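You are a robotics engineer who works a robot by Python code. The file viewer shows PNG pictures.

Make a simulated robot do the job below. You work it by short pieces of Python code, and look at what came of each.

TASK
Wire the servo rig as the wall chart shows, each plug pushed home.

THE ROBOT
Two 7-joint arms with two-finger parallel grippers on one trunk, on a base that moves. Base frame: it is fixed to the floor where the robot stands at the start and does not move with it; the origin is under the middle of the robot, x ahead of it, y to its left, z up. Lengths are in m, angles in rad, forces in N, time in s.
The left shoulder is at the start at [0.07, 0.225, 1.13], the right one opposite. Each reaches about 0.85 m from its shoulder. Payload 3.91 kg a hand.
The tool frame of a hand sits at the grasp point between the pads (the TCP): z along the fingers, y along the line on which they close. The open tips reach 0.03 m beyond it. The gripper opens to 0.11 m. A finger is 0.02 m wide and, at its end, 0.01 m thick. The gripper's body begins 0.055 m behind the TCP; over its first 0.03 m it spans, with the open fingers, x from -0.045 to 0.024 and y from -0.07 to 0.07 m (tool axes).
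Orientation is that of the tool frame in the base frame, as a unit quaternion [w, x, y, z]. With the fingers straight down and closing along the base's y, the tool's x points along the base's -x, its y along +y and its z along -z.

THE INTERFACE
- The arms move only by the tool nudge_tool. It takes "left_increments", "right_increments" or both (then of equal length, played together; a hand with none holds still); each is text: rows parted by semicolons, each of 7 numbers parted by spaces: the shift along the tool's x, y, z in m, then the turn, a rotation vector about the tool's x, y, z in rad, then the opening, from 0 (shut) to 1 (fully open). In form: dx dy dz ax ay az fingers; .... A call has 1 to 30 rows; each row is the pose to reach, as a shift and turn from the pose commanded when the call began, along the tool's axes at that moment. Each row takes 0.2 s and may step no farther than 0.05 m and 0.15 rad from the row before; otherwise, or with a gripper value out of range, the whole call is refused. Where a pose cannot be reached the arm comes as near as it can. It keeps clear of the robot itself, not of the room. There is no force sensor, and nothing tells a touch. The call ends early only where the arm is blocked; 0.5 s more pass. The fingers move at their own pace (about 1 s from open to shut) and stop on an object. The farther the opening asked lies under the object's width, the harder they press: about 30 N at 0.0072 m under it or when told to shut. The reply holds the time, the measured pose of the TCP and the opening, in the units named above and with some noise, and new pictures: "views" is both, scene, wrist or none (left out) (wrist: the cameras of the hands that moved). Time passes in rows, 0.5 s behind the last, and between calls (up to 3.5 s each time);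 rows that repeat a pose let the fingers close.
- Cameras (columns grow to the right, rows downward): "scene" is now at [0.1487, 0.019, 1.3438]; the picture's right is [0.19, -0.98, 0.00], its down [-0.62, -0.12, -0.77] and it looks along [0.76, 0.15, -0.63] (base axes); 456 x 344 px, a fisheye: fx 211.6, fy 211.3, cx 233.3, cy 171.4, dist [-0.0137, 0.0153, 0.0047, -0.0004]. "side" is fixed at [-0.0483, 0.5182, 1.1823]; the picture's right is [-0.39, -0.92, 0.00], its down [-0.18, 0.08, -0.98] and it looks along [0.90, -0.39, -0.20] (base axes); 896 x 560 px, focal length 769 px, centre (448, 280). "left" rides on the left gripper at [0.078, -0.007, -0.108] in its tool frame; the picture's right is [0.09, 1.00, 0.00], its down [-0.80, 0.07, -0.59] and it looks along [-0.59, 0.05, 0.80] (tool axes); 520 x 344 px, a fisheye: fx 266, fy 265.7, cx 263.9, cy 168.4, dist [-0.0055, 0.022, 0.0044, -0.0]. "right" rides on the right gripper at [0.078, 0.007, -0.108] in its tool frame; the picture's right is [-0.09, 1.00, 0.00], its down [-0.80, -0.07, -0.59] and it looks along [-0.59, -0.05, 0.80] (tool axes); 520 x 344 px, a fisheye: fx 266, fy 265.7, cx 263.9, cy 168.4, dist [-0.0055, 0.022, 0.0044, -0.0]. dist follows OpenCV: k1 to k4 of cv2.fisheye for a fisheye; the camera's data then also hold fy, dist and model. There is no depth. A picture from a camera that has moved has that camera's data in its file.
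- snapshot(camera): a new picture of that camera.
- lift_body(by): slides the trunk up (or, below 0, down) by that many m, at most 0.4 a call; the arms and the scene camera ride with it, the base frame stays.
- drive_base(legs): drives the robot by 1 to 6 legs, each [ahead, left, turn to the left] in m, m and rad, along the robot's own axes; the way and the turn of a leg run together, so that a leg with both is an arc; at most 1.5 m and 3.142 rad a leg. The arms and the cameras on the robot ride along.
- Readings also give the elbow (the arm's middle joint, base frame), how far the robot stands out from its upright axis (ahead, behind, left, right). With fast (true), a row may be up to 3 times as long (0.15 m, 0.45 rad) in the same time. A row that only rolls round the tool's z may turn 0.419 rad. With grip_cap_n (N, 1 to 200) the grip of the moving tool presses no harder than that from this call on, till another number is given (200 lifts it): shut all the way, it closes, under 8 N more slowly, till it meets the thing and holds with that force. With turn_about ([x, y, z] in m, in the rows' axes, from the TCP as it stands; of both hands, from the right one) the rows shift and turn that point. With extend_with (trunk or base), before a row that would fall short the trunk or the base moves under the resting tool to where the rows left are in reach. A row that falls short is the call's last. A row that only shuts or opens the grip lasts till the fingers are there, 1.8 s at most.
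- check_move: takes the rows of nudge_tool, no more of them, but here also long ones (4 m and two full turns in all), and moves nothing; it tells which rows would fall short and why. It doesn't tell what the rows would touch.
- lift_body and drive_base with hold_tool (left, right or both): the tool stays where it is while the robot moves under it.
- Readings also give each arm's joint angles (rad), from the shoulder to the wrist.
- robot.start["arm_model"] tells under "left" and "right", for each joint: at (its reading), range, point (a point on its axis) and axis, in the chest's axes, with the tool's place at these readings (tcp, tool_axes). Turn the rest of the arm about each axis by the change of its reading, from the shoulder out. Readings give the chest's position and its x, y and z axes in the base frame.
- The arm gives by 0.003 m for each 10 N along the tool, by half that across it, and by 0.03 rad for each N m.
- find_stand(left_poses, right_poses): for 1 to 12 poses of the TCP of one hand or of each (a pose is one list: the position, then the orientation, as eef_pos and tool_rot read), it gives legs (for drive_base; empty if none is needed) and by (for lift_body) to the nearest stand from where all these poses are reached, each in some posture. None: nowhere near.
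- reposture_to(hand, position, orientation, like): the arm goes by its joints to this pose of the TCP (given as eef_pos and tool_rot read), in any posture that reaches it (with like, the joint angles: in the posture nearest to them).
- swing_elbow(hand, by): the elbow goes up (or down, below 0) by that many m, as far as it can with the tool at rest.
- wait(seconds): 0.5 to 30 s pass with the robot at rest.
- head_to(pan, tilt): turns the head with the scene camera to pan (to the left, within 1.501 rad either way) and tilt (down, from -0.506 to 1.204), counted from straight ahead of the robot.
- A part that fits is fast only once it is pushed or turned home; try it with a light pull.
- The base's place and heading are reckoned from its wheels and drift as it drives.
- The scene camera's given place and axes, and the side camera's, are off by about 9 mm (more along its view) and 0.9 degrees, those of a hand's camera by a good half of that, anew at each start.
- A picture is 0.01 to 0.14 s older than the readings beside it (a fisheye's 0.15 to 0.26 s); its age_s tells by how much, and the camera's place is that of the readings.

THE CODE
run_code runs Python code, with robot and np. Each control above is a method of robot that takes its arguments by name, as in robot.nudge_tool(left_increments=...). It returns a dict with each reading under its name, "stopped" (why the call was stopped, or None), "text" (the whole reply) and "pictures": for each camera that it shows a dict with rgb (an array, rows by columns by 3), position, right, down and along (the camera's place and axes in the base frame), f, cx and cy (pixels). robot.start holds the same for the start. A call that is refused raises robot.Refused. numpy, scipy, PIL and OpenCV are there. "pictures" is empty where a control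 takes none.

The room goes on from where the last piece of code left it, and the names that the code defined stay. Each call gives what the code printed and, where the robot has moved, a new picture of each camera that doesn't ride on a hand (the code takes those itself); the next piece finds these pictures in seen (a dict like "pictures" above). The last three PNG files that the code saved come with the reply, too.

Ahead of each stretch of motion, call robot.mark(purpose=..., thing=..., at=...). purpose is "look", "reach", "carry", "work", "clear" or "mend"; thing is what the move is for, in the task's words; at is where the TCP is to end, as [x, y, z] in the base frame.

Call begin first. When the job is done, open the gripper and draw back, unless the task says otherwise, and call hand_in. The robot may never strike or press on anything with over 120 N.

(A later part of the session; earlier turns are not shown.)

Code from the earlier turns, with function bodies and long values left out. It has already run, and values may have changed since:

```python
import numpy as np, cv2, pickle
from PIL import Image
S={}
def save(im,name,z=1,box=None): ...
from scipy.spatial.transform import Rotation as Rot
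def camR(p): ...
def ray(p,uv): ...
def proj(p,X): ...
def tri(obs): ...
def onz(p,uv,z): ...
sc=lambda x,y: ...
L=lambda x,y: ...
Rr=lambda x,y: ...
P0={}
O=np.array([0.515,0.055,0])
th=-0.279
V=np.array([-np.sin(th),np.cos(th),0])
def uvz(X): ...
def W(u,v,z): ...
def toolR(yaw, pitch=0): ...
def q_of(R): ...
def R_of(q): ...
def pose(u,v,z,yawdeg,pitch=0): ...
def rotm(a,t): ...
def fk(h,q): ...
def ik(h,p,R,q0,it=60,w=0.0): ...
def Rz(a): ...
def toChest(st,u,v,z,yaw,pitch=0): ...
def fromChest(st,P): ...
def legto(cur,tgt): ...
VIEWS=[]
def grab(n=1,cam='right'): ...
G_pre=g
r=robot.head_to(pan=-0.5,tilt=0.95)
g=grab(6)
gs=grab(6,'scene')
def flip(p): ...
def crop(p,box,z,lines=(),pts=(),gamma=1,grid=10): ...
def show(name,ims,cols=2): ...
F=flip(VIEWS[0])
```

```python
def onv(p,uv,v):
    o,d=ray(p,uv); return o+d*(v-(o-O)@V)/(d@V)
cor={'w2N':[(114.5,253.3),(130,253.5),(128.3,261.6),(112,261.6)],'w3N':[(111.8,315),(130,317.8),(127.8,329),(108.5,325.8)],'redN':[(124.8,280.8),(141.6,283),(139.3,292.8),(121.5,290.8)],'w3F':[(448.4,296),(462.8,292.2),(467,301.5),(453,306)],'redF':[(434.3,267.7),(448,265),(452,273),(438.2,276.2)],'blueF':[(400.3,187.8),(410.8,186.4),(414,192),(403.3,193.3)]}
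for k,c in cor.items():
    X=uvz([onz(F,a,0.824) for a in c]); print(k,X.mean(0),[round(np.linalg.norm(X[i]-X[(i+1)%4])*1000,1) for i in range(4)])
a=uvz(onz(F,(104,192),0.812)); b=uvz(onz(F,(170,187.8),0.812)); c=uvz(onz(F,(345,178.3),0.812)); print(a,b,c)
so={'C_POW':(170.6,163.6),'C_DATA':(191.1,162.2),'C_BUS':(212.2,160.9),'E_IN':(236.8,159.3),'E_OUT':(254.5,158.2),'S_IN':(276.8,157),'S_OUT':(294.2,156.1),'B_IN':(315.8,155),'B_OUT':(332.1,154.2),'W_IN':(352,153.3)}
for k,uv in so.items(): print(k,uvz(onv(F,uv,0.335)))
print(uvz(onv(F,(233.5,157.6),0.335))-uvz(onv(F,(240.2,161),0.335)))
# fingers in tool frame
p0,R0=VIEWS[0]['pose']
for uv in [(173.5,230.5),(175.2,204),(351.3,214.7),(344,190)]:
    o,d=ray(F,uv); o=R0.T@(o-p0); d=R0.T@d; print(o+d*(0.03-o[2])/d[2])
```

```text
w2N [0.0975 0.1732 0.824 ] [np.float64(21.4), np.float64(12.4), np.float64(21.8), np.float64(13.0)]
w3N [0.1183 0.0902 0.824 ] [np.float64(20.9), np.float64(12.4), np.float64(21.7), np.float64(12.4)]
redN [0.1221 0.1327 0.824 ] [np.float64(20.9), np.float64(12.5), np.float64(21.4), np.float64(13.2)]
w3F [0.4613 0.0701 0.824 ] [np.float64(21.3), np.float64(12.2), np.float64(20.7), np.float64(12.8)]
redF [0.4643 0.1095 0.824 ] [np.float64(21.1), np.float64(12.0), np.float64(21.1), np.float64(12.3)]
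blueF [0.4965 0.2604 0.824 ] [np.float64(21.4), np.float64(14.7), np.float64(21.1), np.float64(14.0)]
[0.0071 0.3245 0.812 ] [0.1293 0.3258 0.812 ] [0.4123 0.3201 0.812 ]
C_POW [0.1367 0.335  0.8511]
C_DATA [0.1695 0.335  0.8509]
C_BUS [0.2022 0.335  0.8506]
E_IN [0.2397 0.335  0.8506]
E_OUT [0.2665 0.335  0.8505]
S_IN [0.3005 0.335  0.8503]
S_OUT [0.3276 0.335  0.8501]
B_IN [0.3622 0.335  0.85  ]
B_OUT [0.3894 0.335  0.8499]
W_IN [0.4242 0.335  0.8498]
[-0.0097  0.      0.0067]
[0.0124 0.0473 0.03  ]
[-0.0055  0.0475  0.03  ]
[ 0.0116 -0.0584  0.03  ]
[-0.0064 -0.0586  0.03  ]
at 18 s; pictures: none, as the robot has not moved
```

```python
from scipy.spatial.transform import Slerp
def SE(p,R): T=np.eye(4); T[:3,:3]=R; T[:3,3]=p; return T
inv=np.linalg.inv
TW=SE(O,Rz(th))          # table frame (u,v,z) -> base frame
PAIRS=[]
def read_T(r): return SE(np.array(r['right_eef_pos']),R_of(r['right_tool_rot']))
def cam_T(p): return SE(p['position'],camR(p))
al=np.array([-0.5915,-0.0526,0.8046]); al/=np.linalg.norm(al); rt=np.array([al[1],-al[0],0]); rt/=np.linalg.norm(rt)
Mnom=SE([0.078,0.007,-0.108],np.array([rt,np.cross(al,rt),al]).T)
def tool_T(p): return inv(TW)@cam_T(p)@inv(Mnom)     # tool pose in the table frame, from a picture's data
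PAIRS+= [(read_T(robot.start),cam_T(S['right'])),(SE(*G_pre['pose']),cam_T(G_pre)),(SE(*VIEWS[0]['pose']),cam_T(VIEWS[0]))]
CMD=tool_T(VIEWS[0]); GAP=1.0
def TP(u,v,z,yaw,pitch=10): return SE([u,v,z],toolR(np.radians(yaw),np.radians(pitch)))
def desc(T):
    l=T[:3,1]; yaw=np.arctan2(-l[0],l[1]); f=np.array([np.cos(yaw),np.sin(yaw),0])
    return np.r_[T[:3,3]*1000,np.degrees([yaw,np.arctan2(T[:3,2]@f,-T[2,2]),np.arcsin(l[2])])].round(2)
def path(ways,gap=None,vmax=0.03,wmax=0.12,ease=True):
    # smooth path through the waypoints (corners rounded), as a list of (T,opening)
    Ts=[CMD]+list(ways); P=np.array([T[:3,3] for T in Ts]); Rs=Rot.from_matrix([T[:3,:3] for T in Ts])
    seg=np.array([max(np.linalg.norm(P[i+1]-P[i])/vmax,(Rs[i].inv()*Rs[i+1]).magnitude()/wmax,1e-3) for i in range(len(ways))])
    s=np.r_[0,np.cumsum(seg)]; tot=s[-1]; n=max(1,int(np.ceil(tot+(1.5 if ease and tot>1 else 0))))
    v=np.ones(n)
    if ease and n>=3: v[0]=0.5; v[-1]=0.3; v[-2]=0.7
    t=np.minimum(np.cumsum(v)/v.sum()*tot,tot); sl=Slerp(s,Rs); out=[]
    gs=[GAP]*len(Ts) if gap is None else ([GAP]+list(gap) if np.ndim(gap) else [gap]*len(Ts))
    for a in t: out.append((SE([np.interp(a,s,P[:,k]) for k in range(3)],sl(a).as_matrix()),float(np.interp(a,s,gs))))
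    return out
def rows_of(pl):
    rows=[]
    for T,g in pl:
        D=inv(CMD)@T; rows.append(' '.join('%.5f'%a for a in np.r_[D[:3,3],Rot.from_matrix(D[:3,:3]).as_rotvec(),g]))
    return '; '.join(rows)
LOG=[]
def run(pl,n=5,check=True,**kw):
    global CMD,GAP,r,cur
    tx=rows_of(pl)
    if check:
        c=robot.check_move(right_increments=tx)
        if 'fall short' in c['text'] and 'no row' not in c['text']: print(c['text']); raise RuntimeError('falls short')
    r=robot.nudge_tool(right_increments=tx,**kw); CMD,GAP=pl[-1]
    if r['stopped'] or 'short' in r['text']: print('!!',r['text'])
    g=grab(n); PAIRS.append((read_T(r),cam_T(g))); cur=flip(g); cur['T']=tool_T(g); cur['gap']=r['right_finger_gap']; cur['cmd']=CMD.copy(); cur['q']=r['right_joint angles']; cur['i']=len(LOG)
    cur['side']=grab(3,'side'); LOG.append(cur)
    print('#%d t=%.1f rows=%d cmd'%(cur['i'],r['time'],len(pl)),desc(CMD),'is',desc(cur['T']),'gap',cur['gap'],'elbow',uvz(r['right_elbow']).round(2),'q',r['right_joint angles'],'chest z',r['chest position'][2])
    return cur
F['T']=tool_T(VIEWS[0]); F['gap']=0.1098; F['i']=0; F['side']=grab(6,'side'); LOG.append(F)
print(desc(CMD))
pl=path([TP(0.165,0.235,0.925,112,16)],gap=[0.7])
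print(robot.check_move(right_increments=rows_of(pl))['text'])
robot.mark(purpose='reach',thing='blue DATA cable, left plug',at=[float(a) for a in W(0.158,0.258,0.838)])
c=run(pl,check=False)
show('a.png',[crop(c,(0,110,520,344),3,grid=20)])
```

```text
[254.29  97.36 977.59  90.68  20.    -0.02]
every row is in reach
#1 t=20.8 rows=8 cmd [165. 235. 925. 112.  16.   0.] is [163.66 234.05 925.24 111.92  15.86  -0.1 ] gap 0.0768 elbow [ 0.25 -0.16  1.03] q [0.066, -0.04, -0.068, 1.78, 0.305, -1.573, -0.442] chest z 1.3306
at 21 s; pictures: scene, side, a.png
```

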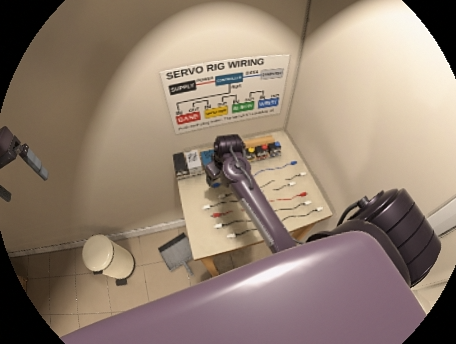

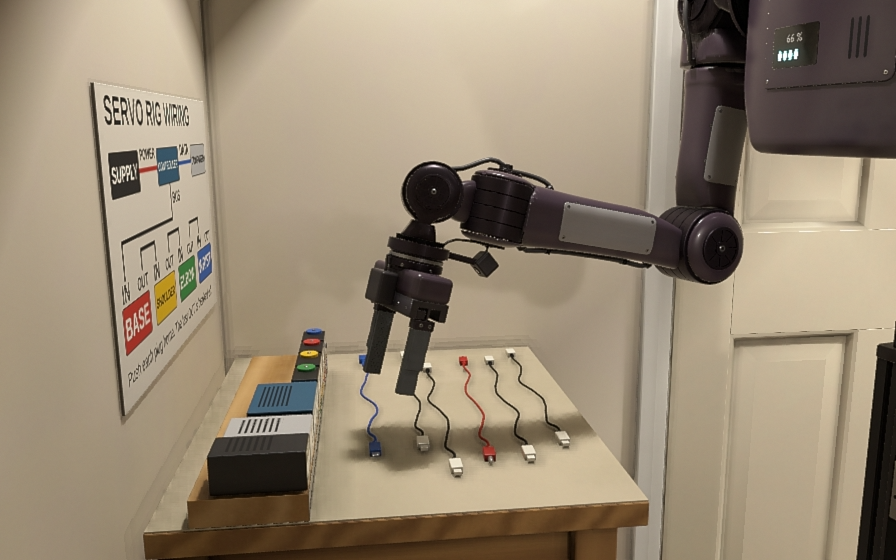

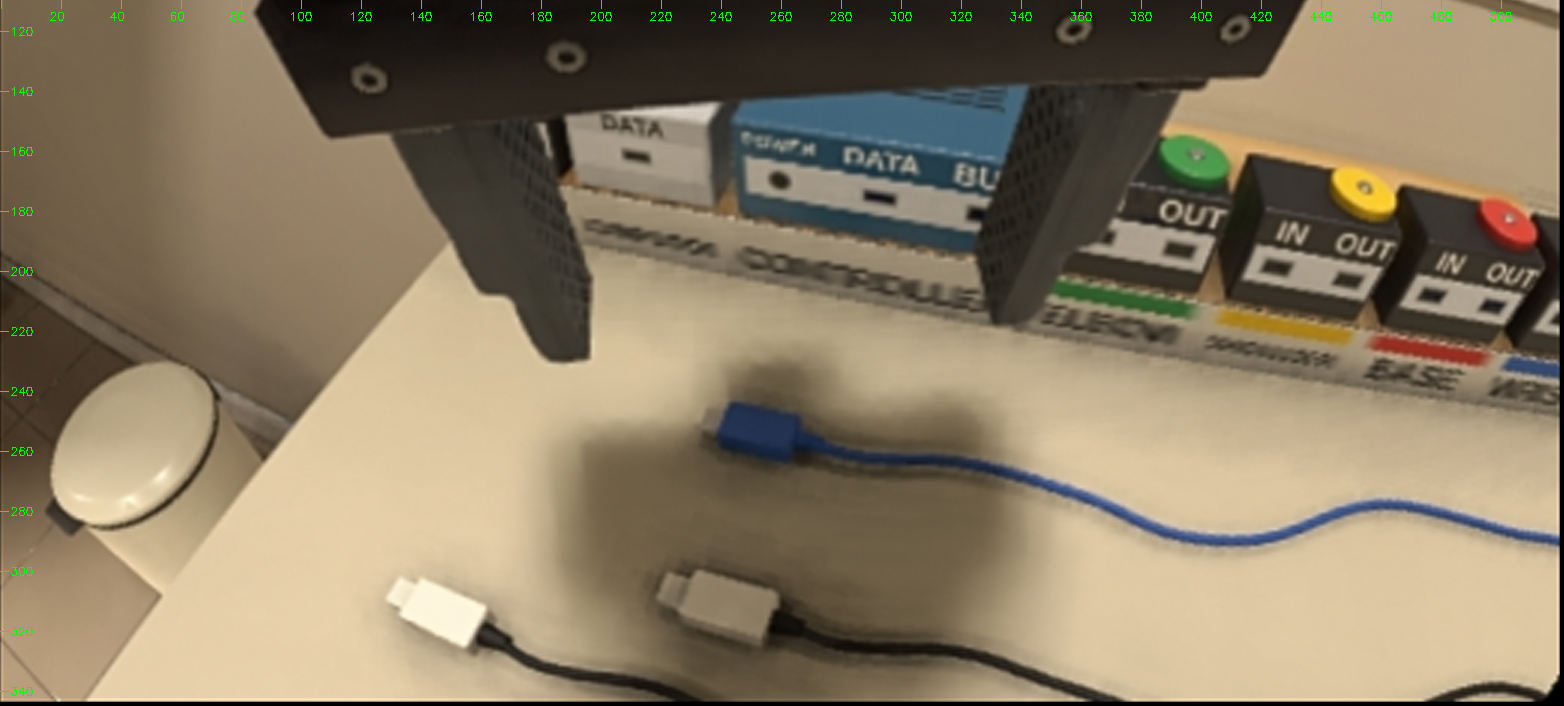

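```python
print(uvz(onz(c,(253,251),0.822)),uvz(onz(c,(240,249),0.822)),uvz(onz(c,(265,253),0.822)))
c=run(path([TP(0.158,0.257,0.875,180,10)],gap=[0.32]))
show('a.png',[crop(c,(0,110,520,344),3,grid=20)])
show('b.png',[crop(LOG[1],(190,140,340,210),10),crop(LOG[1],(350,150,520,250),9)],1)
show('c.png',[crop(LOG[1],(225,235,285,270),12),crop(LOG[1],(210,292,270,332),12),crop(LOG[1],(120,295,180,332),12),crop(F,(158,228,208,253),12),crop(LOG[1],(160,190,210,240),10,gamma=.6),crop(LOG[1],(315,180,365,230),10,gamma=.6)],2)
```

```text
[0.1511 0.2606 0.822 ] [0.1398 0.2595 0.822 ] [0.1615 0.2614 0.822 ]
#2 t=23.9 rows=12 cmd [ 158.  257.  875. -180.   10.   -0.] is [ 156.17  257.33  875.99 -179.77   10.13    0.04] gap 0.0396 elbow [ 0.21 -0.1   1.05] q [0.283, -0.147, 0.237, 1.41, -0.304, -1.658, -1.283] chest z 1.3306
at 24 s; pictures: scene, side, a.png, b.png, c.png
```

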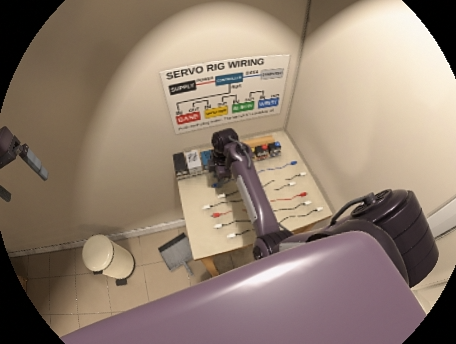

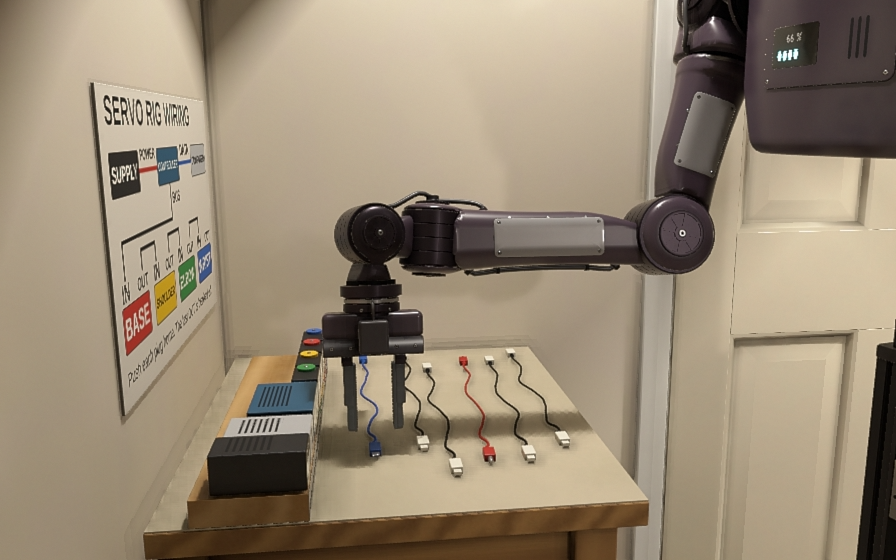

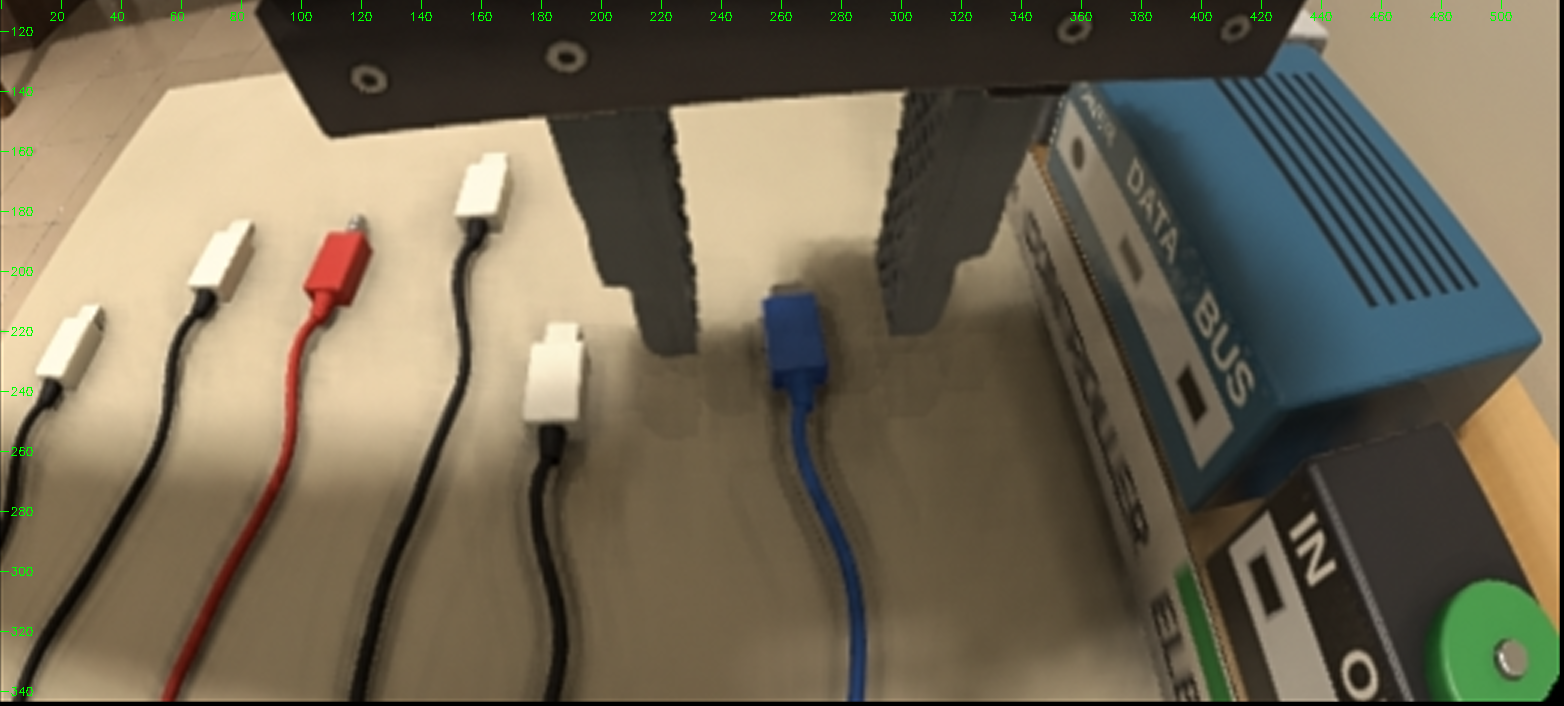

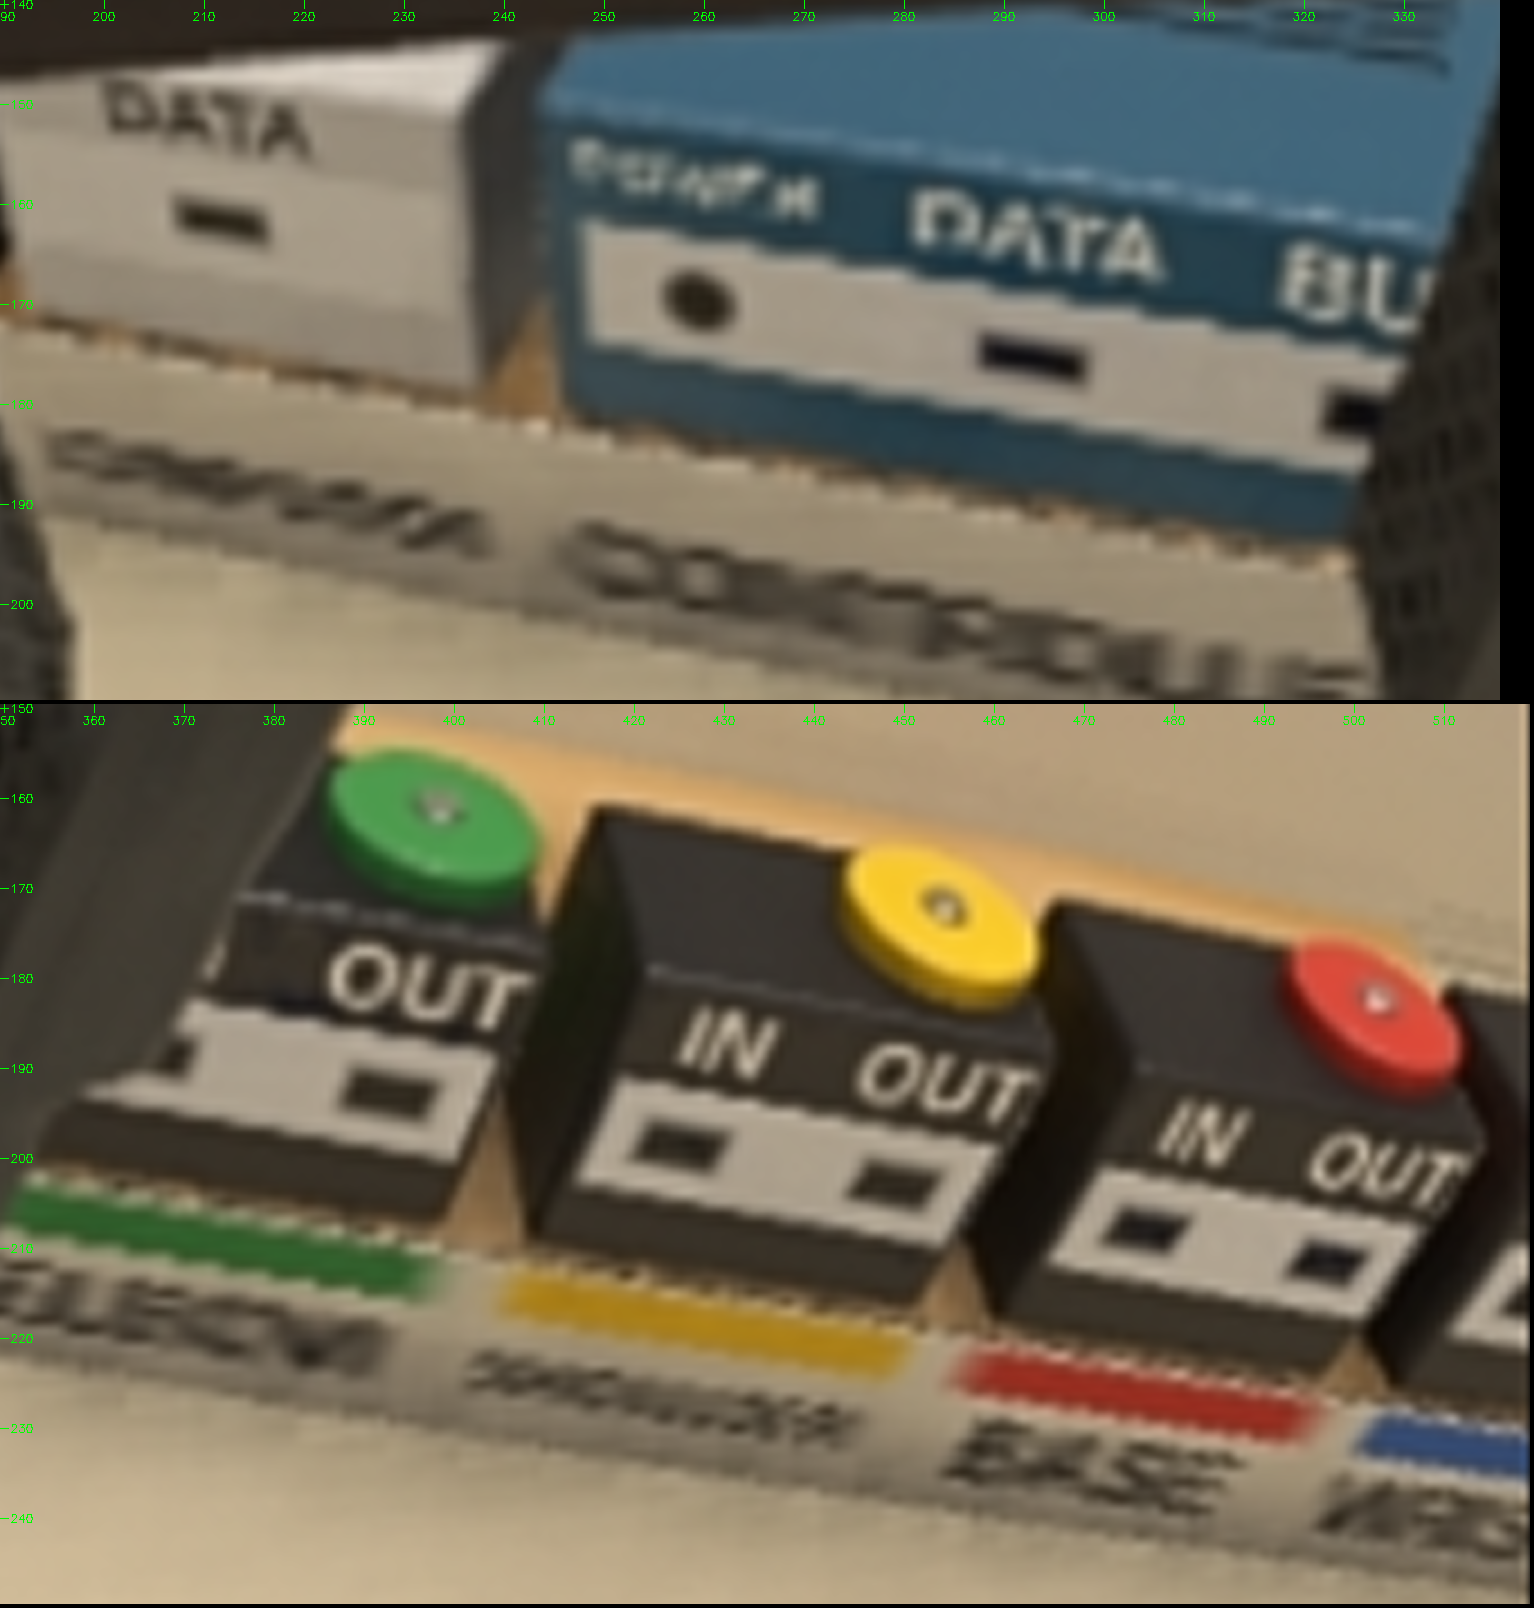

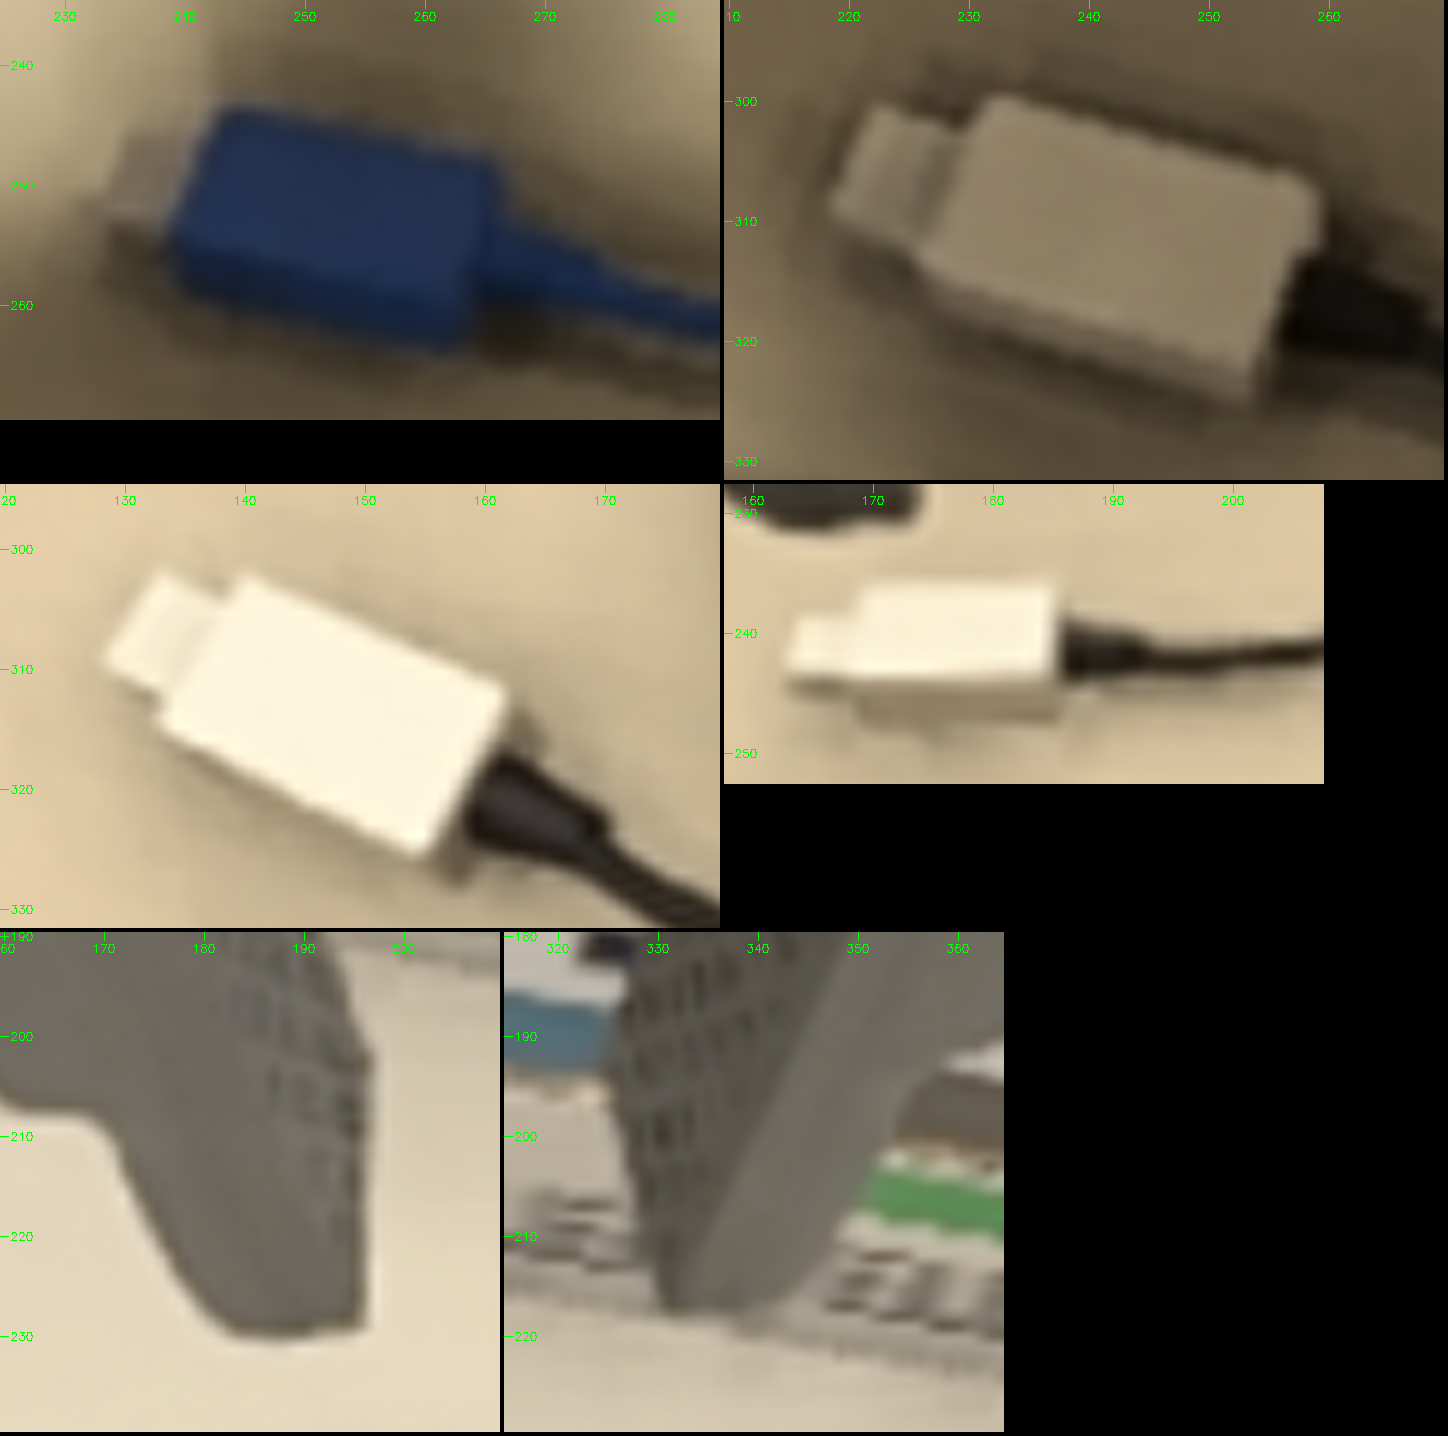

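```python
for Tr,Tc in PAIRS:
    D=inv(Tr)@Tc@inv(Mnom); print((D[:3,3]*1000).round(2),(Rot.from_matrix(D[:3,:3]).as_rotvec()*1000).round(2))
c=LOG[2]
show('a.png',[crop(c,(245,198,285,250),12,gamma=.7),crop(c,(165,212,205,264),12),crop(c,(140,153,180,195),12),crop(c,(92,176,132,222),12),crop(c,(52,176,92,222),12),crop(c,(5,205,45,250),12)],3)
show('b.png',[crop(c,(345,145,415,270),10,gamma=.8),crop(c,(400,270,470,344),10,gamma=.8)],2)
show('c.png',[crop(c,(195,180,245,235),12,gamma=.6),crop(c,(280,175,330,230),12,gamma=.6),crop(c,(470,296,520,344),10)],2)
```

```text
[-1.58  0.88  0.11] [-1.93  0.19  2.11]
[-0.26  0.16  0.42] [ 1.73  0.59 -1.48]
[-0.76 -1.24  0.93] [-0.34 -0.37 -0.87]
[-0.36 -1.83 -0.05] [ 1.62 -1.26  0.16]
[-0.51 -0.82  0.81] [-2.47  1.3  -0.64]
at 24 s; pictures: a.png, b.png, c.png
```

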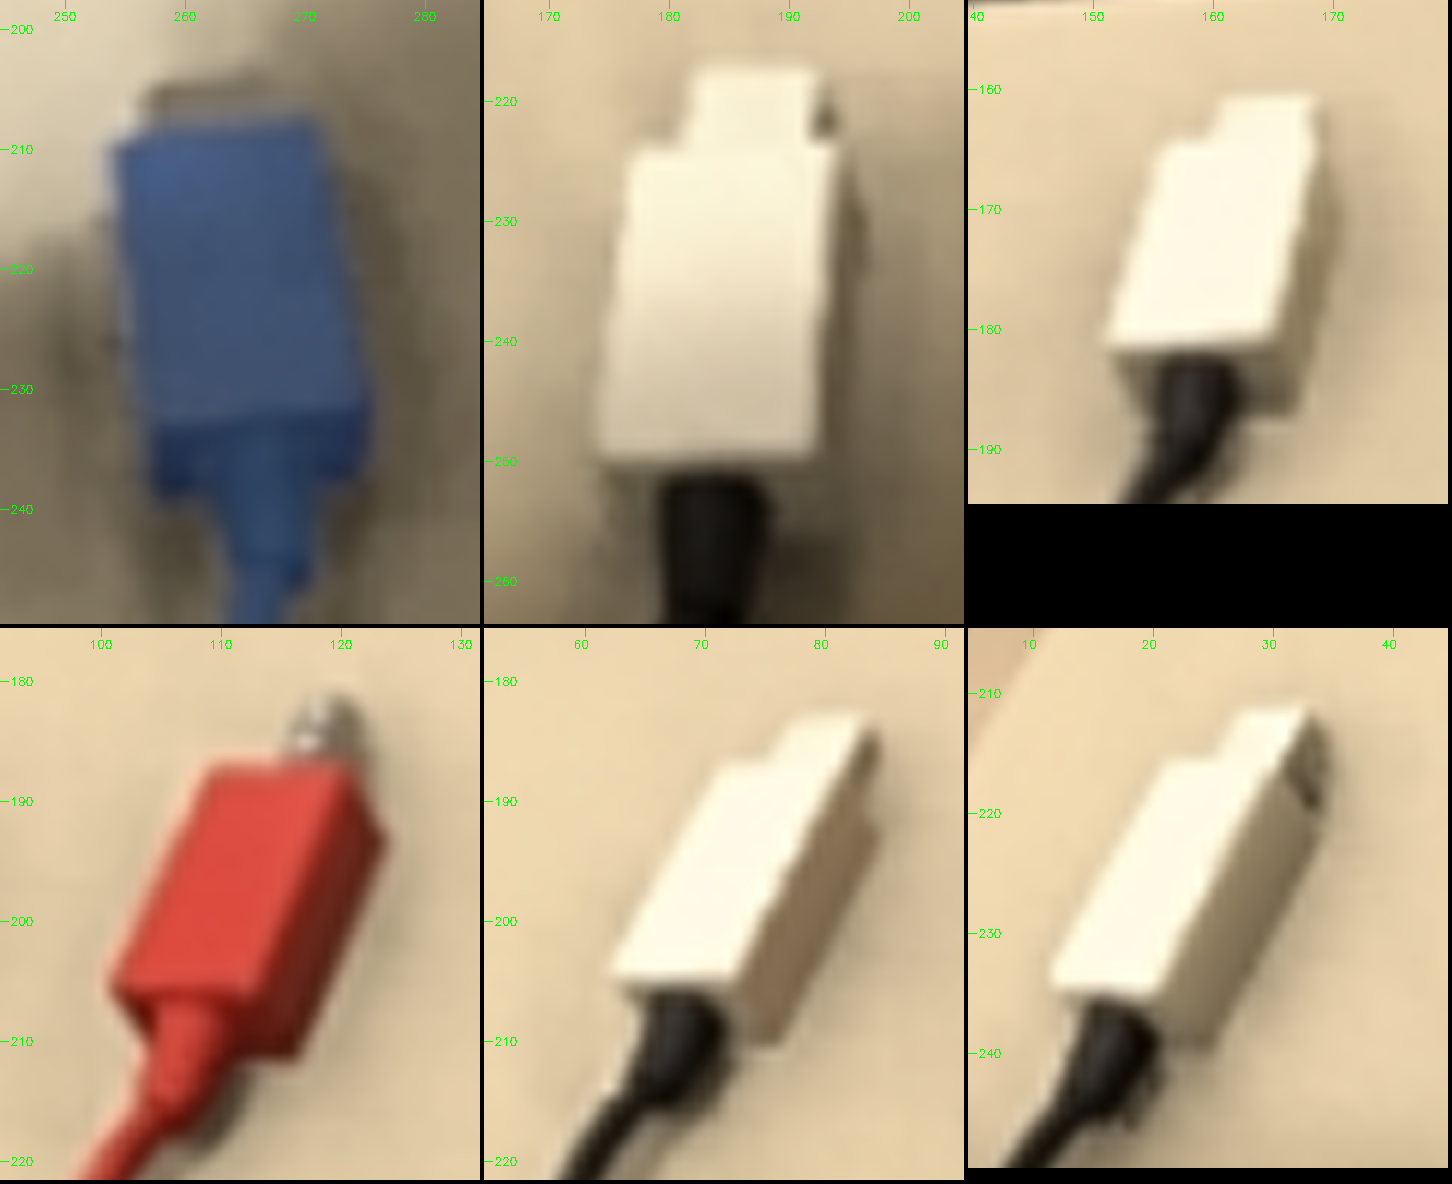

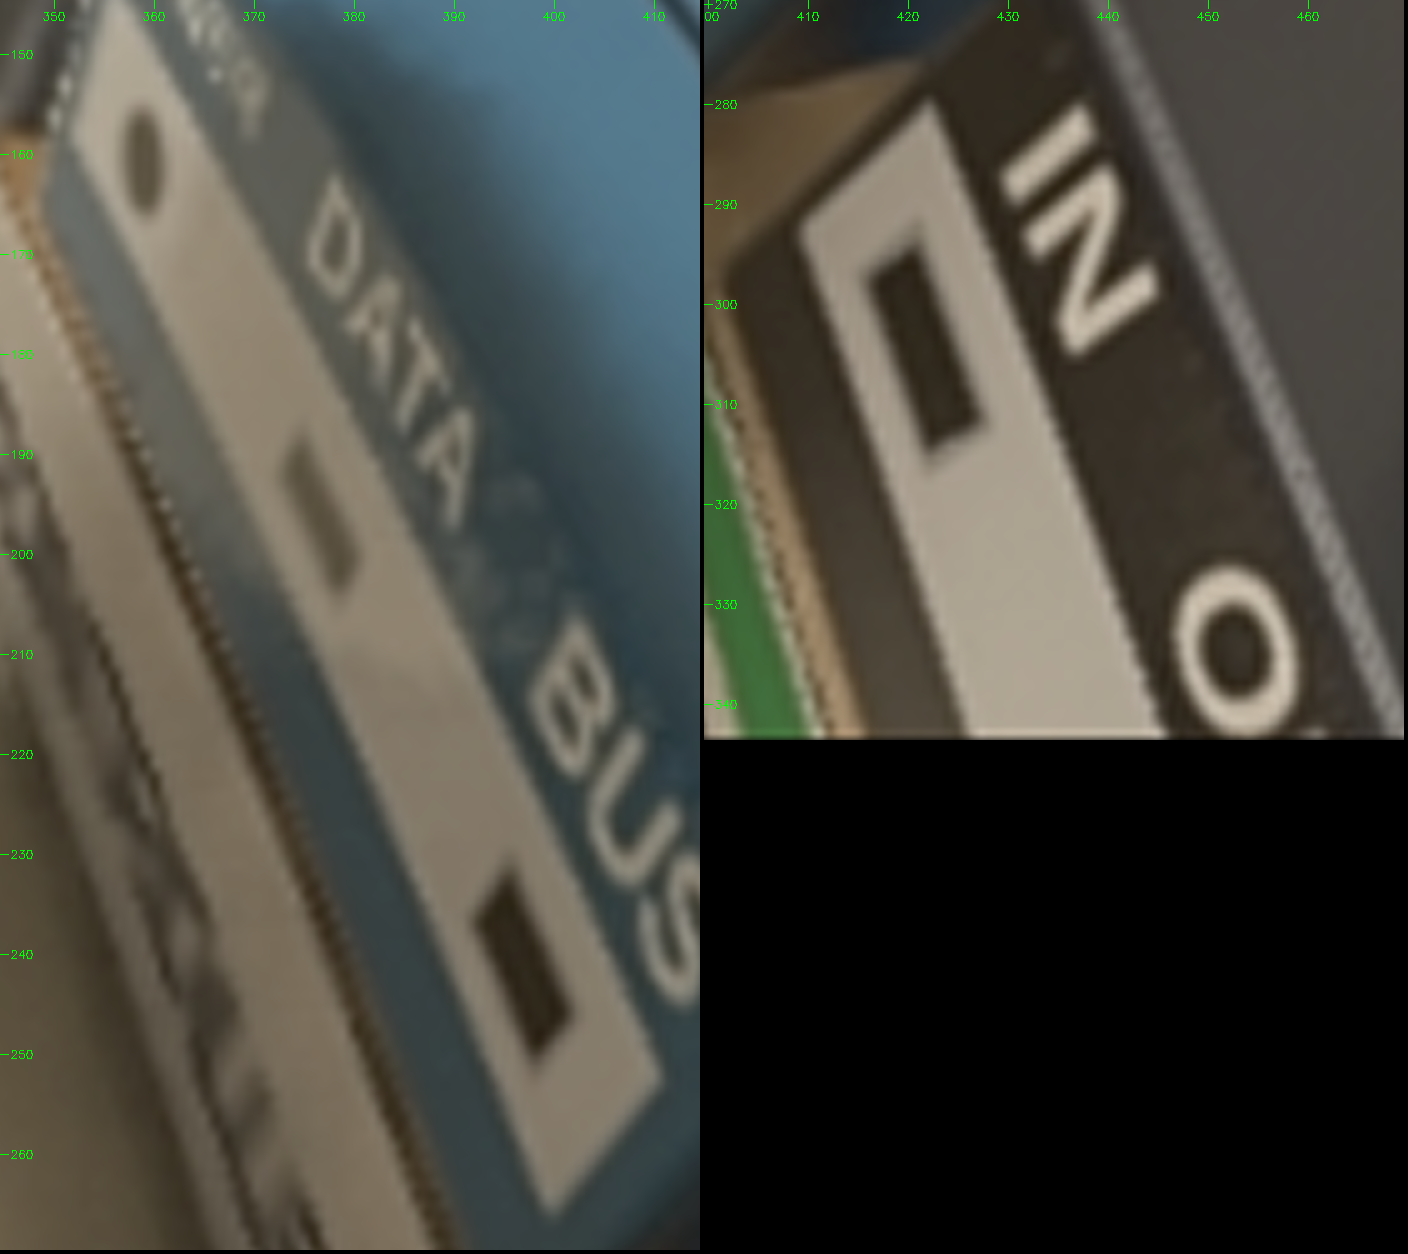

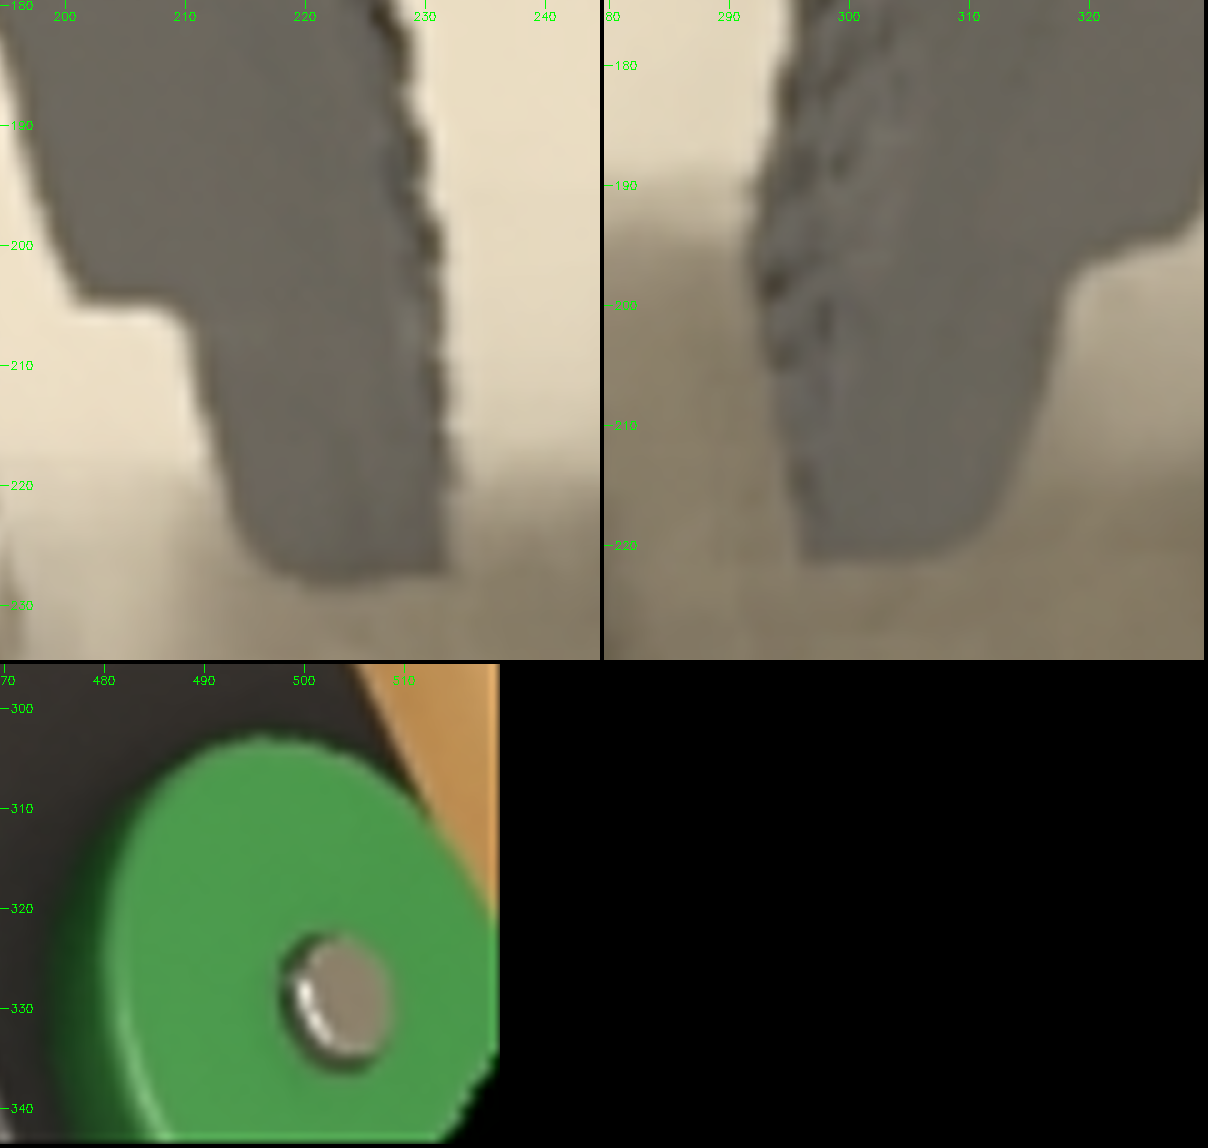

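```python
from scipy.optimize import least_squares
FLIP=np.diag([-1.,-1,1,1])
def dT(x): return SE(x[:3],Rot.from_rotvec(x[3:6]).as_matrix())
def Tmean(Ts): return SE(np.mean([T[:3,3] for T in Ts],0),Rot.from_matrix([T[:3,:3] for T in Ts]).mean().as_matrix())
for i,c in enumerate(LOG): c['Tm']=Tmean([c['T'],inv(TW)@PAIRS[i+2][0]])
KD=np.array(F['dist'])
def projc(Xc,K=F):
    r_=np.hypot(Xc[...,0],Xc[...,1]); t=np.arctan2(r_,Xc[...,2]); td=t*(1+KD[0]*t**2+KD[1]*t**4+KD[2]*t**6+KD[3]*t**8)/np.maximum(r_,1e-12)
    return np.stack([Xc[...,0]*td*K['f']+K['cx'],Xc[...,1]*td*K['fy']+K['cy']],-1)
def ap(T,X): return np.asarray(X)@T[:3,:3].T+T[:3,3]
class Fit:
    def __init__(s): s.v={}; s.pr={}
    def add(s,k,x,sig): 
        x=np.atleast_1d(np.array(x,float)); s.v[k]=x.copy(); s.pr[k]=(x.copy(),np.broadcast_to(np.array(sig,float),x.shape).copy())
    def solve(s,f,keys=None,loss='soft_l1',nfev=30):
        keys=keys or list(s.v); ix=np.cumsum([0]+[len(s.v[k]) for k in keys])
        x0=np.concatenate([s.v[k] for k in keys]); m=np.concatenate([s.pr[k][0] for k in keys]); sg=np.concatenate([s.pr[k][1] for k in keys])
        def un(x):
            d=dict(s.v); d.update({k:x[ix[i]:ix[i+1]] for i,k in enumerate(keys)}); return d
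        def g(x):
            e=f(un(x)); e=np.sign(e)*np.sqrt(2*4*(np.sqrt(1+e**2/4)-1)) if loss else e
            return np.r_[e,(x-m)/sg]
        o=least_squares(g,x0,x_scale=np.minimum(sg,0.01),max_nfev=nfev,diff_step=None); s.v=un(o.x)
        sd=np.sqrt(np.diag(np.linalg.inv(o.jac.T@o.jac))); s.sd={k:sd[ix[i]:ix[i+1]] for i,k in enumerate(keys)}; return f(s.v)
B=Fit()
B.add('mount',np.zeros(6),[.004,.004,.005,.008,.008,.008]); B.add('zt',0.812,0.02); B.add('fing',[0.01,-0.01,0.03,0],[.0005,.001,.0005,.001])
B.add('dim_w',[.022,.013,.010,.007,.008,.005],.003); B.add('dim_b',[.022,.013,.010,.006,.008,.003],.003); B.add('dim_r',[.022,.013,.012,.008,.005,.005],.003)
B.add('rig',[0.335,0,0.85],[.02,.05,.02])
SU=dict(SUP=.03,PC_DATA=.088,C_POW=.137,C_DATA=.17,C_BUS=.202,E_IN=.24,E_OUT=.267,S_IN=.3,S_OUT=.328,B_IN=.362,B_OUT=.39,W_IN=.424)
for k,u_ in SU.items(): B.add(k,u_,.02)
for k in ['blueN','w1N','w2N','redN','w3N']: B.add(k,list(uvz(P0[k])[:2])+[np.pi],[.02,.02,.3])
for i in range(3): B.add('v%d'%i,np.zeros(6),[.0005]*3+[.0012]*3)
for k,x in dict(CTL=(.126,.335,.857),CBL=(.126,.335,.843),CTR=(.213,.335,.857),CBR=(.213,.335,.843),ETL=(.23,.335,.857),EBL=(.23,.335,.843),gscrew=(.265,.348,.88)).items(): B.add(k,x,.02)
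def camT(P,i): return LOG[i]['Tm']@dT(P['v%d'%i])@Mnom@dT(P['mount'])@FLIP
def plugpt(d,n):   # origin: middle of the body; x forward, y left, z up
    L_,W_,H_,nl,nw,nh=d
    if n[0]=='N': return np.array([L_/2+nl,nw/2*(1 if n[1]=='L' else -1),nh/2])
    return np.array([L_/2*(1 if n[0]=='F' else -1),W_/2*(1 if n[1]=='L' else -1),H_/2*(-1 if n[-1]=='b' else 1)])
def sockpt(P,k): return np.array([P[k][0],P['rig'][0]+P['rig'][1]*(P[k][0]-.25),P['rig'][2]])
def pt3(P,k):
    if '.' in k:
        a,n=k.split('.'); d=P['dim_'+a[0]]; x=P[a]; return Rz(x[2])@plugpt(d,n)+[x[0],x[1],P['zt'][0]+d[2]/2]
    return sockpt(P,k) if k in SU else P[k]
OBS=[]
def ob(i,pre,**kw):
    for k,uv in kw.items(): OBS.append((i,(pre+'.' if pre else '')+k,np.array(uv,float)))
ob(0,'w2N',FR=(114.5,253.3),RR=(130,253.5),RL=(128.3,261.6),FL=(112,261.6)); ob(0,'w3N',FR=(111.8,315),RR=(130,317.8),RL=(127.8,329),FL=(108.5,325.8))
ob(0,'redN',FR=(124.8,280.8),RR=(141.6,283),RL=(139.3,292.8),FL=(121.5,290.8),RLb=(141,295.6),FLb=(124,293.8)); ob(0,'w1N',FR=(169.3,235.7),RR=(185.2,235.7),RL=(185,243.8),FL=(168.3,243.8),RLb=(185.6,247.3))
ob(1,'blueN',FR=(243.3,243),RR=(266,247.8),RL=(263,258.8),FL=(238.3,254.5),RLb=(263,264.3)); ob(1,'w1N',FR=(231.5,299),RR=(259.5,306.2),RL=(254.3,320.8),FL=(225.5,313.3),NR=(222.3,300),NL=(218,309))
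ob(1,'w2N',FR=(139.7,301.8),RR=(162,311.3),RL=(154.7,325.7),FL=(132.2,314.5),NR=(133,301.6),NL=(127.7,309.3)); ob(1,'blueN',NR=(235.5,245.5),NL=(232.7,252.3))
ob(2,'blueN',FL=(253.5,209.3),FR=(271,207.3),RR=(275.5,231),RL=(256.5,233),RLb=(257.5,239.5),RRb=(275,237.7),NL=(256.8,204.8),NR=(267,203.8))
ob(2,'w1N',FL=(176.8,223.8),FR=(194,223.5),RR=(192.2,250),RL=(173.7,250.2),NL=(182,217.2),NR=(192.3,217.2)); ob(2,'w2N',FL=(155.6,164.4),FR=(168.7,163.8),RR=(165,181),RL=(150.8,181.7),NL=(160.8,160.6),NR=(168.6,160.3),RRb=(167,187.2))
ob(2,'redN',FL=(109.2,186.8),FR=(120.2,186.5),RR=(112.5,206),RL=(100.5,205.8),RRb=(116.2,211.7),FRb=(124,193.2)); ob(2,'w3N',FL=(71.3,186.8),FR=(81,186.5),RR=(72.3,205),RL=(61.8,204.5),RRb=(76,210.7))
ob(0,'',**so); ob(1,'',PC_DATA=(211.8,161.8),C_POW=(259.6,169.7),C_DATA=(292.9,175.4),E_OUT=(393,192.8),S_IN=(425.2,198.4),S_OUT=(449.2,202.7),B_IN=(477,207.8),B_OUT=(497.4,211.7))
ob(2,'',C_POW=(359,160.8),C_DATA=(376.6,196.4),C_BUS=(396.8,241.3),E_IN=(421.7,304.4))
ob(0,'',CTL=(162.6,159.7),CBL=(164.3,168),CTR=(219.5,156.2),CBR=(220.3,164.5),ETL=(230,155),EBL=(230.7,163.8)); ob(1,'',CTL=(247.8,161.5),CBL=(248.4,174),gscrew=(398.6,160.3))
ob(2,'',CBL=(351.8,158.5),CTR=(411,252.5),CBR=(399.8,266.5),ETL=(422.2,279.3),EBL=(409,292.8),gscrew=(504.2,328.6))
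FOB=[(.1098,0,1,(173.5,230.5)),(.1098,0,-1,(351.3,214.7)),(.0768,0,1,(196.3,229.3)),(.0768,0,-1,(331,217.6)),(.0396,0,1,(232,227.5)),(.0396,0,-1,(296,221.6)),(.1098,1,1,(175.2,204)),(.1098,1,-1,(344,190)),(.0768,1,1,(197,201.5)),(.0768,1,-1,(325,193)),(.0396,1,1,(231.5,198)),(.0396,1,-1,(291.5,194))]
def resB(P):
    Ci={i:inv(camT(P,i)) for i in set(o[0] for o in OBS)}; X={k:pt3(P,k) for k in set(o[1] for o in OBS)}
    e=(projc(np.array([ap(Ci[i],X[k]) for i,k,uv in OBS]))-np.array([o[2] for o in OBS]))/0.3
    Mi=inv(Mnom@dT(P['mount'])@FLIP); f_=P['fing']
    e2=[(projc(ap(Mi,[f_[j],s_*(g_/2+f_[3]),f_[2]]))-uv)/(0.5 if j==0 else np.array([.7,2])) for g_,j,s_,uv in FOB]
    return np.r_[e.ravel(),np.ravel(e2)]
e=B.solve(resB); print('rms',np.sqrt(np.mean(e**2)))
for k in B.v: print(k,(B.v[k]*1000).round(2),(B.sd[k]*1000).round(2))
for o,ee in zip(OBS,e.reshape(-1,2)):
    if np.abs(ee).max()>2: print(o,ee*.3)
print(e[-24:].reshape(-1,2).T)
```

```text
rms 1.206482505551644
mount [ 3.36  1.28 -3.67 -5.22  8.12  2.47] [0.44 0.57 0.91 1.61 2.58 2.01]
zt [817.58] [0.94]
fing [10.47 -8.9  30.02  0.13] [0.42 0.62 0.49 0.27]
dim_w [21.73 12.6   7.87  7.21  7.93  3.77] [0.13 0.11 0.18 0.21 0.19 0.52]
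dim_b [20.95 12.48  7.81  6.47  7.7   1.51] [0.2  0.16 0.25 0.27 0.29 0.66]
dim_r [21.46 12.19  7.61  8.    5.    5.  ] [0.22 0.22 0.22 3.   3.   3.  ]
rig [321.25 -13.89 862.95] [0.77 3.59 0.94]
SUP [30.] [20.]
PC_DATA [82.63] [0.8]
C_POW [132.44] [0.67]
C_DATA [164.42] [0.61]
C_BUS [196.14] [0.6]
E_IN [231.93] [0.6]
E_OUT [258.15] [0.65]
S_IN [290.81] [0.7]
S_OUT [316.85] [0.76]
B_IN [349.73] [0.85]
B_OUT [375.82] [0.93]
W_IN [408.91] [1.06]
blueN [ 144.77  258.38 3165.73] [0.48 0.5  6.4 ]
w1N [ 154.61  203.4  3143.48] [0.4  0.45 5.71]
w2N [  87.34  174.43 3136.89] [0.52 0.48 6.28]
redN [ 112.4   133.58 3080.33] [0.48 0.51 9.13]
w3N [ 109.34   89.77 3095.77] [0.54 0.58 9.92]
v0 [-0.07  0.77 -0.18 -0.48  0.77  0.1 ] [0.43 0.43 0.42 1.07 1.1  0.91]
v1 [-0.36  0.13  0.02  0.01 -0.87  0.08] [0.35 0.37 0.34 1.06 1.14 0.89]
v2 [ 1.18  0.2   0.13  0.38  0.09 -0.83] [0.38 0.45 0.37 1.12 1.14 0.98]
CTL [121.94 320.82 871.95] [1.41 3.43 2.46]
CBL [120.64 323.85 855.14] [0.72 0.74 1.  ]
CTR [207.44 322.23 869.77] [0.67 0.94 1.18]
CBR [207.28 322.58 855.33] [0.66 0.91 1.22]
ETL [222.67 320.81 871.43] [0.64 0.98 1.22]
EBL [222.73 321.64 855.92] [0.63 0.94 1.25]
gscrew [257.85 336.27 888.5 ] [0.67 1.25 1.2 ]
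(0, 'w2N.RL', array([128.3, 261.6])) [-0.7312  0.2156]
(0, 'redN.RL', array([139.3, 292.8])) [-0.5623 -0.6097]
(0, 'w1N.RR', array([185.2, 235.7])) [ 0.806  -0.1791]
(0, 'w1N.RL', array([185. , 243.8])) [-0.2663 -0.7281]
(0, 'w1N.FL', array([168.3, 243.8])) [-0.7841 -0.2716]
(1, 'blueN.FL', array([238.3, 254.5])) [ 0.3543 -0.6326]
(1, 'w1N.RL', array([254.3, 320.8])) [-0.0937  0.6017]
(2, 'blueN.NL', array([256.8, 204.8])) [-0.618   0.0026]
[[-0.3677  1.3953  7.2049 -7.187  -2.0276  3.7475  0.3781  0.2424  5.0739 -6.1243 -2.4459  1.7618]
 [-0.5781  0.9766 -0.6997  1.1471 -0.908  -0.4609 -0.6117 -0.207  -0.1458 -0.6037  0.6039  0.1336]]
at 24 s; pictures: none, as the robot has not moved
```

```python
for k in range(6):
    p=robot.snapshot(camera='right')['pictures']['right']; print(p['age_s'],desc(tool_T(p)))
print(LOG[2]['age_s'],desc(LOG[2]['T']))
g=flip(grab(6))
d=np.abs(g['rgb'].astype(int)-LOG[2]['rgb']).astype(np.uint8)
fl=cv2.calcOpticalFlowFarneback(cv2.cvtColor(LOG[2]['rgb'],7),cv2.cvtColor(g['rgb'],7),None,.5,2,15,5,5,1.1,0)
for x,y in [(265,208),(184,250),(397,241),(422,304),(232,225),(296,220),(112,206)]: print((x,y),fl[y,x])
save(np.clip(d.astype(int)*4,0,255).astype(np.uint8),'a.png',2)
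```

```text
0.22 [ 156.17  257.33  875.99 -179.77   10.13    0.04]
0.22 [ 156.17  257.33  875.99 -179.77   10.13    0.04]
0.22 [ 156.17  257.33  875.99 -179.77   10.13    0.04]
0.22 [ 156.17  257.33  875.99 -179.77   10.13    0.04]
0.22 [ 156.17  257.33  875.99 -179.77   10.13    0.04]
0.22 [ 156.17  257.33  875.99 -179.77   10.13    0.04]
0.22 [ 156.17  257.33  875.99 -179.77   10.13    0.04]
(265, 208) [ 0.0566 -0.0055]
(184, 250) [-0.0095  0.0017]
(397, 241) [-0.0015 -0.0003]
(422, 304) [0.0006 0.0025]
(232, 225) [-0.0018  0.047 ]
(296, 220) [ 0.0047 -0.0066]
(112, 206) [-0.0035 -0.0003]
at 24 s; pictures: a.png
```

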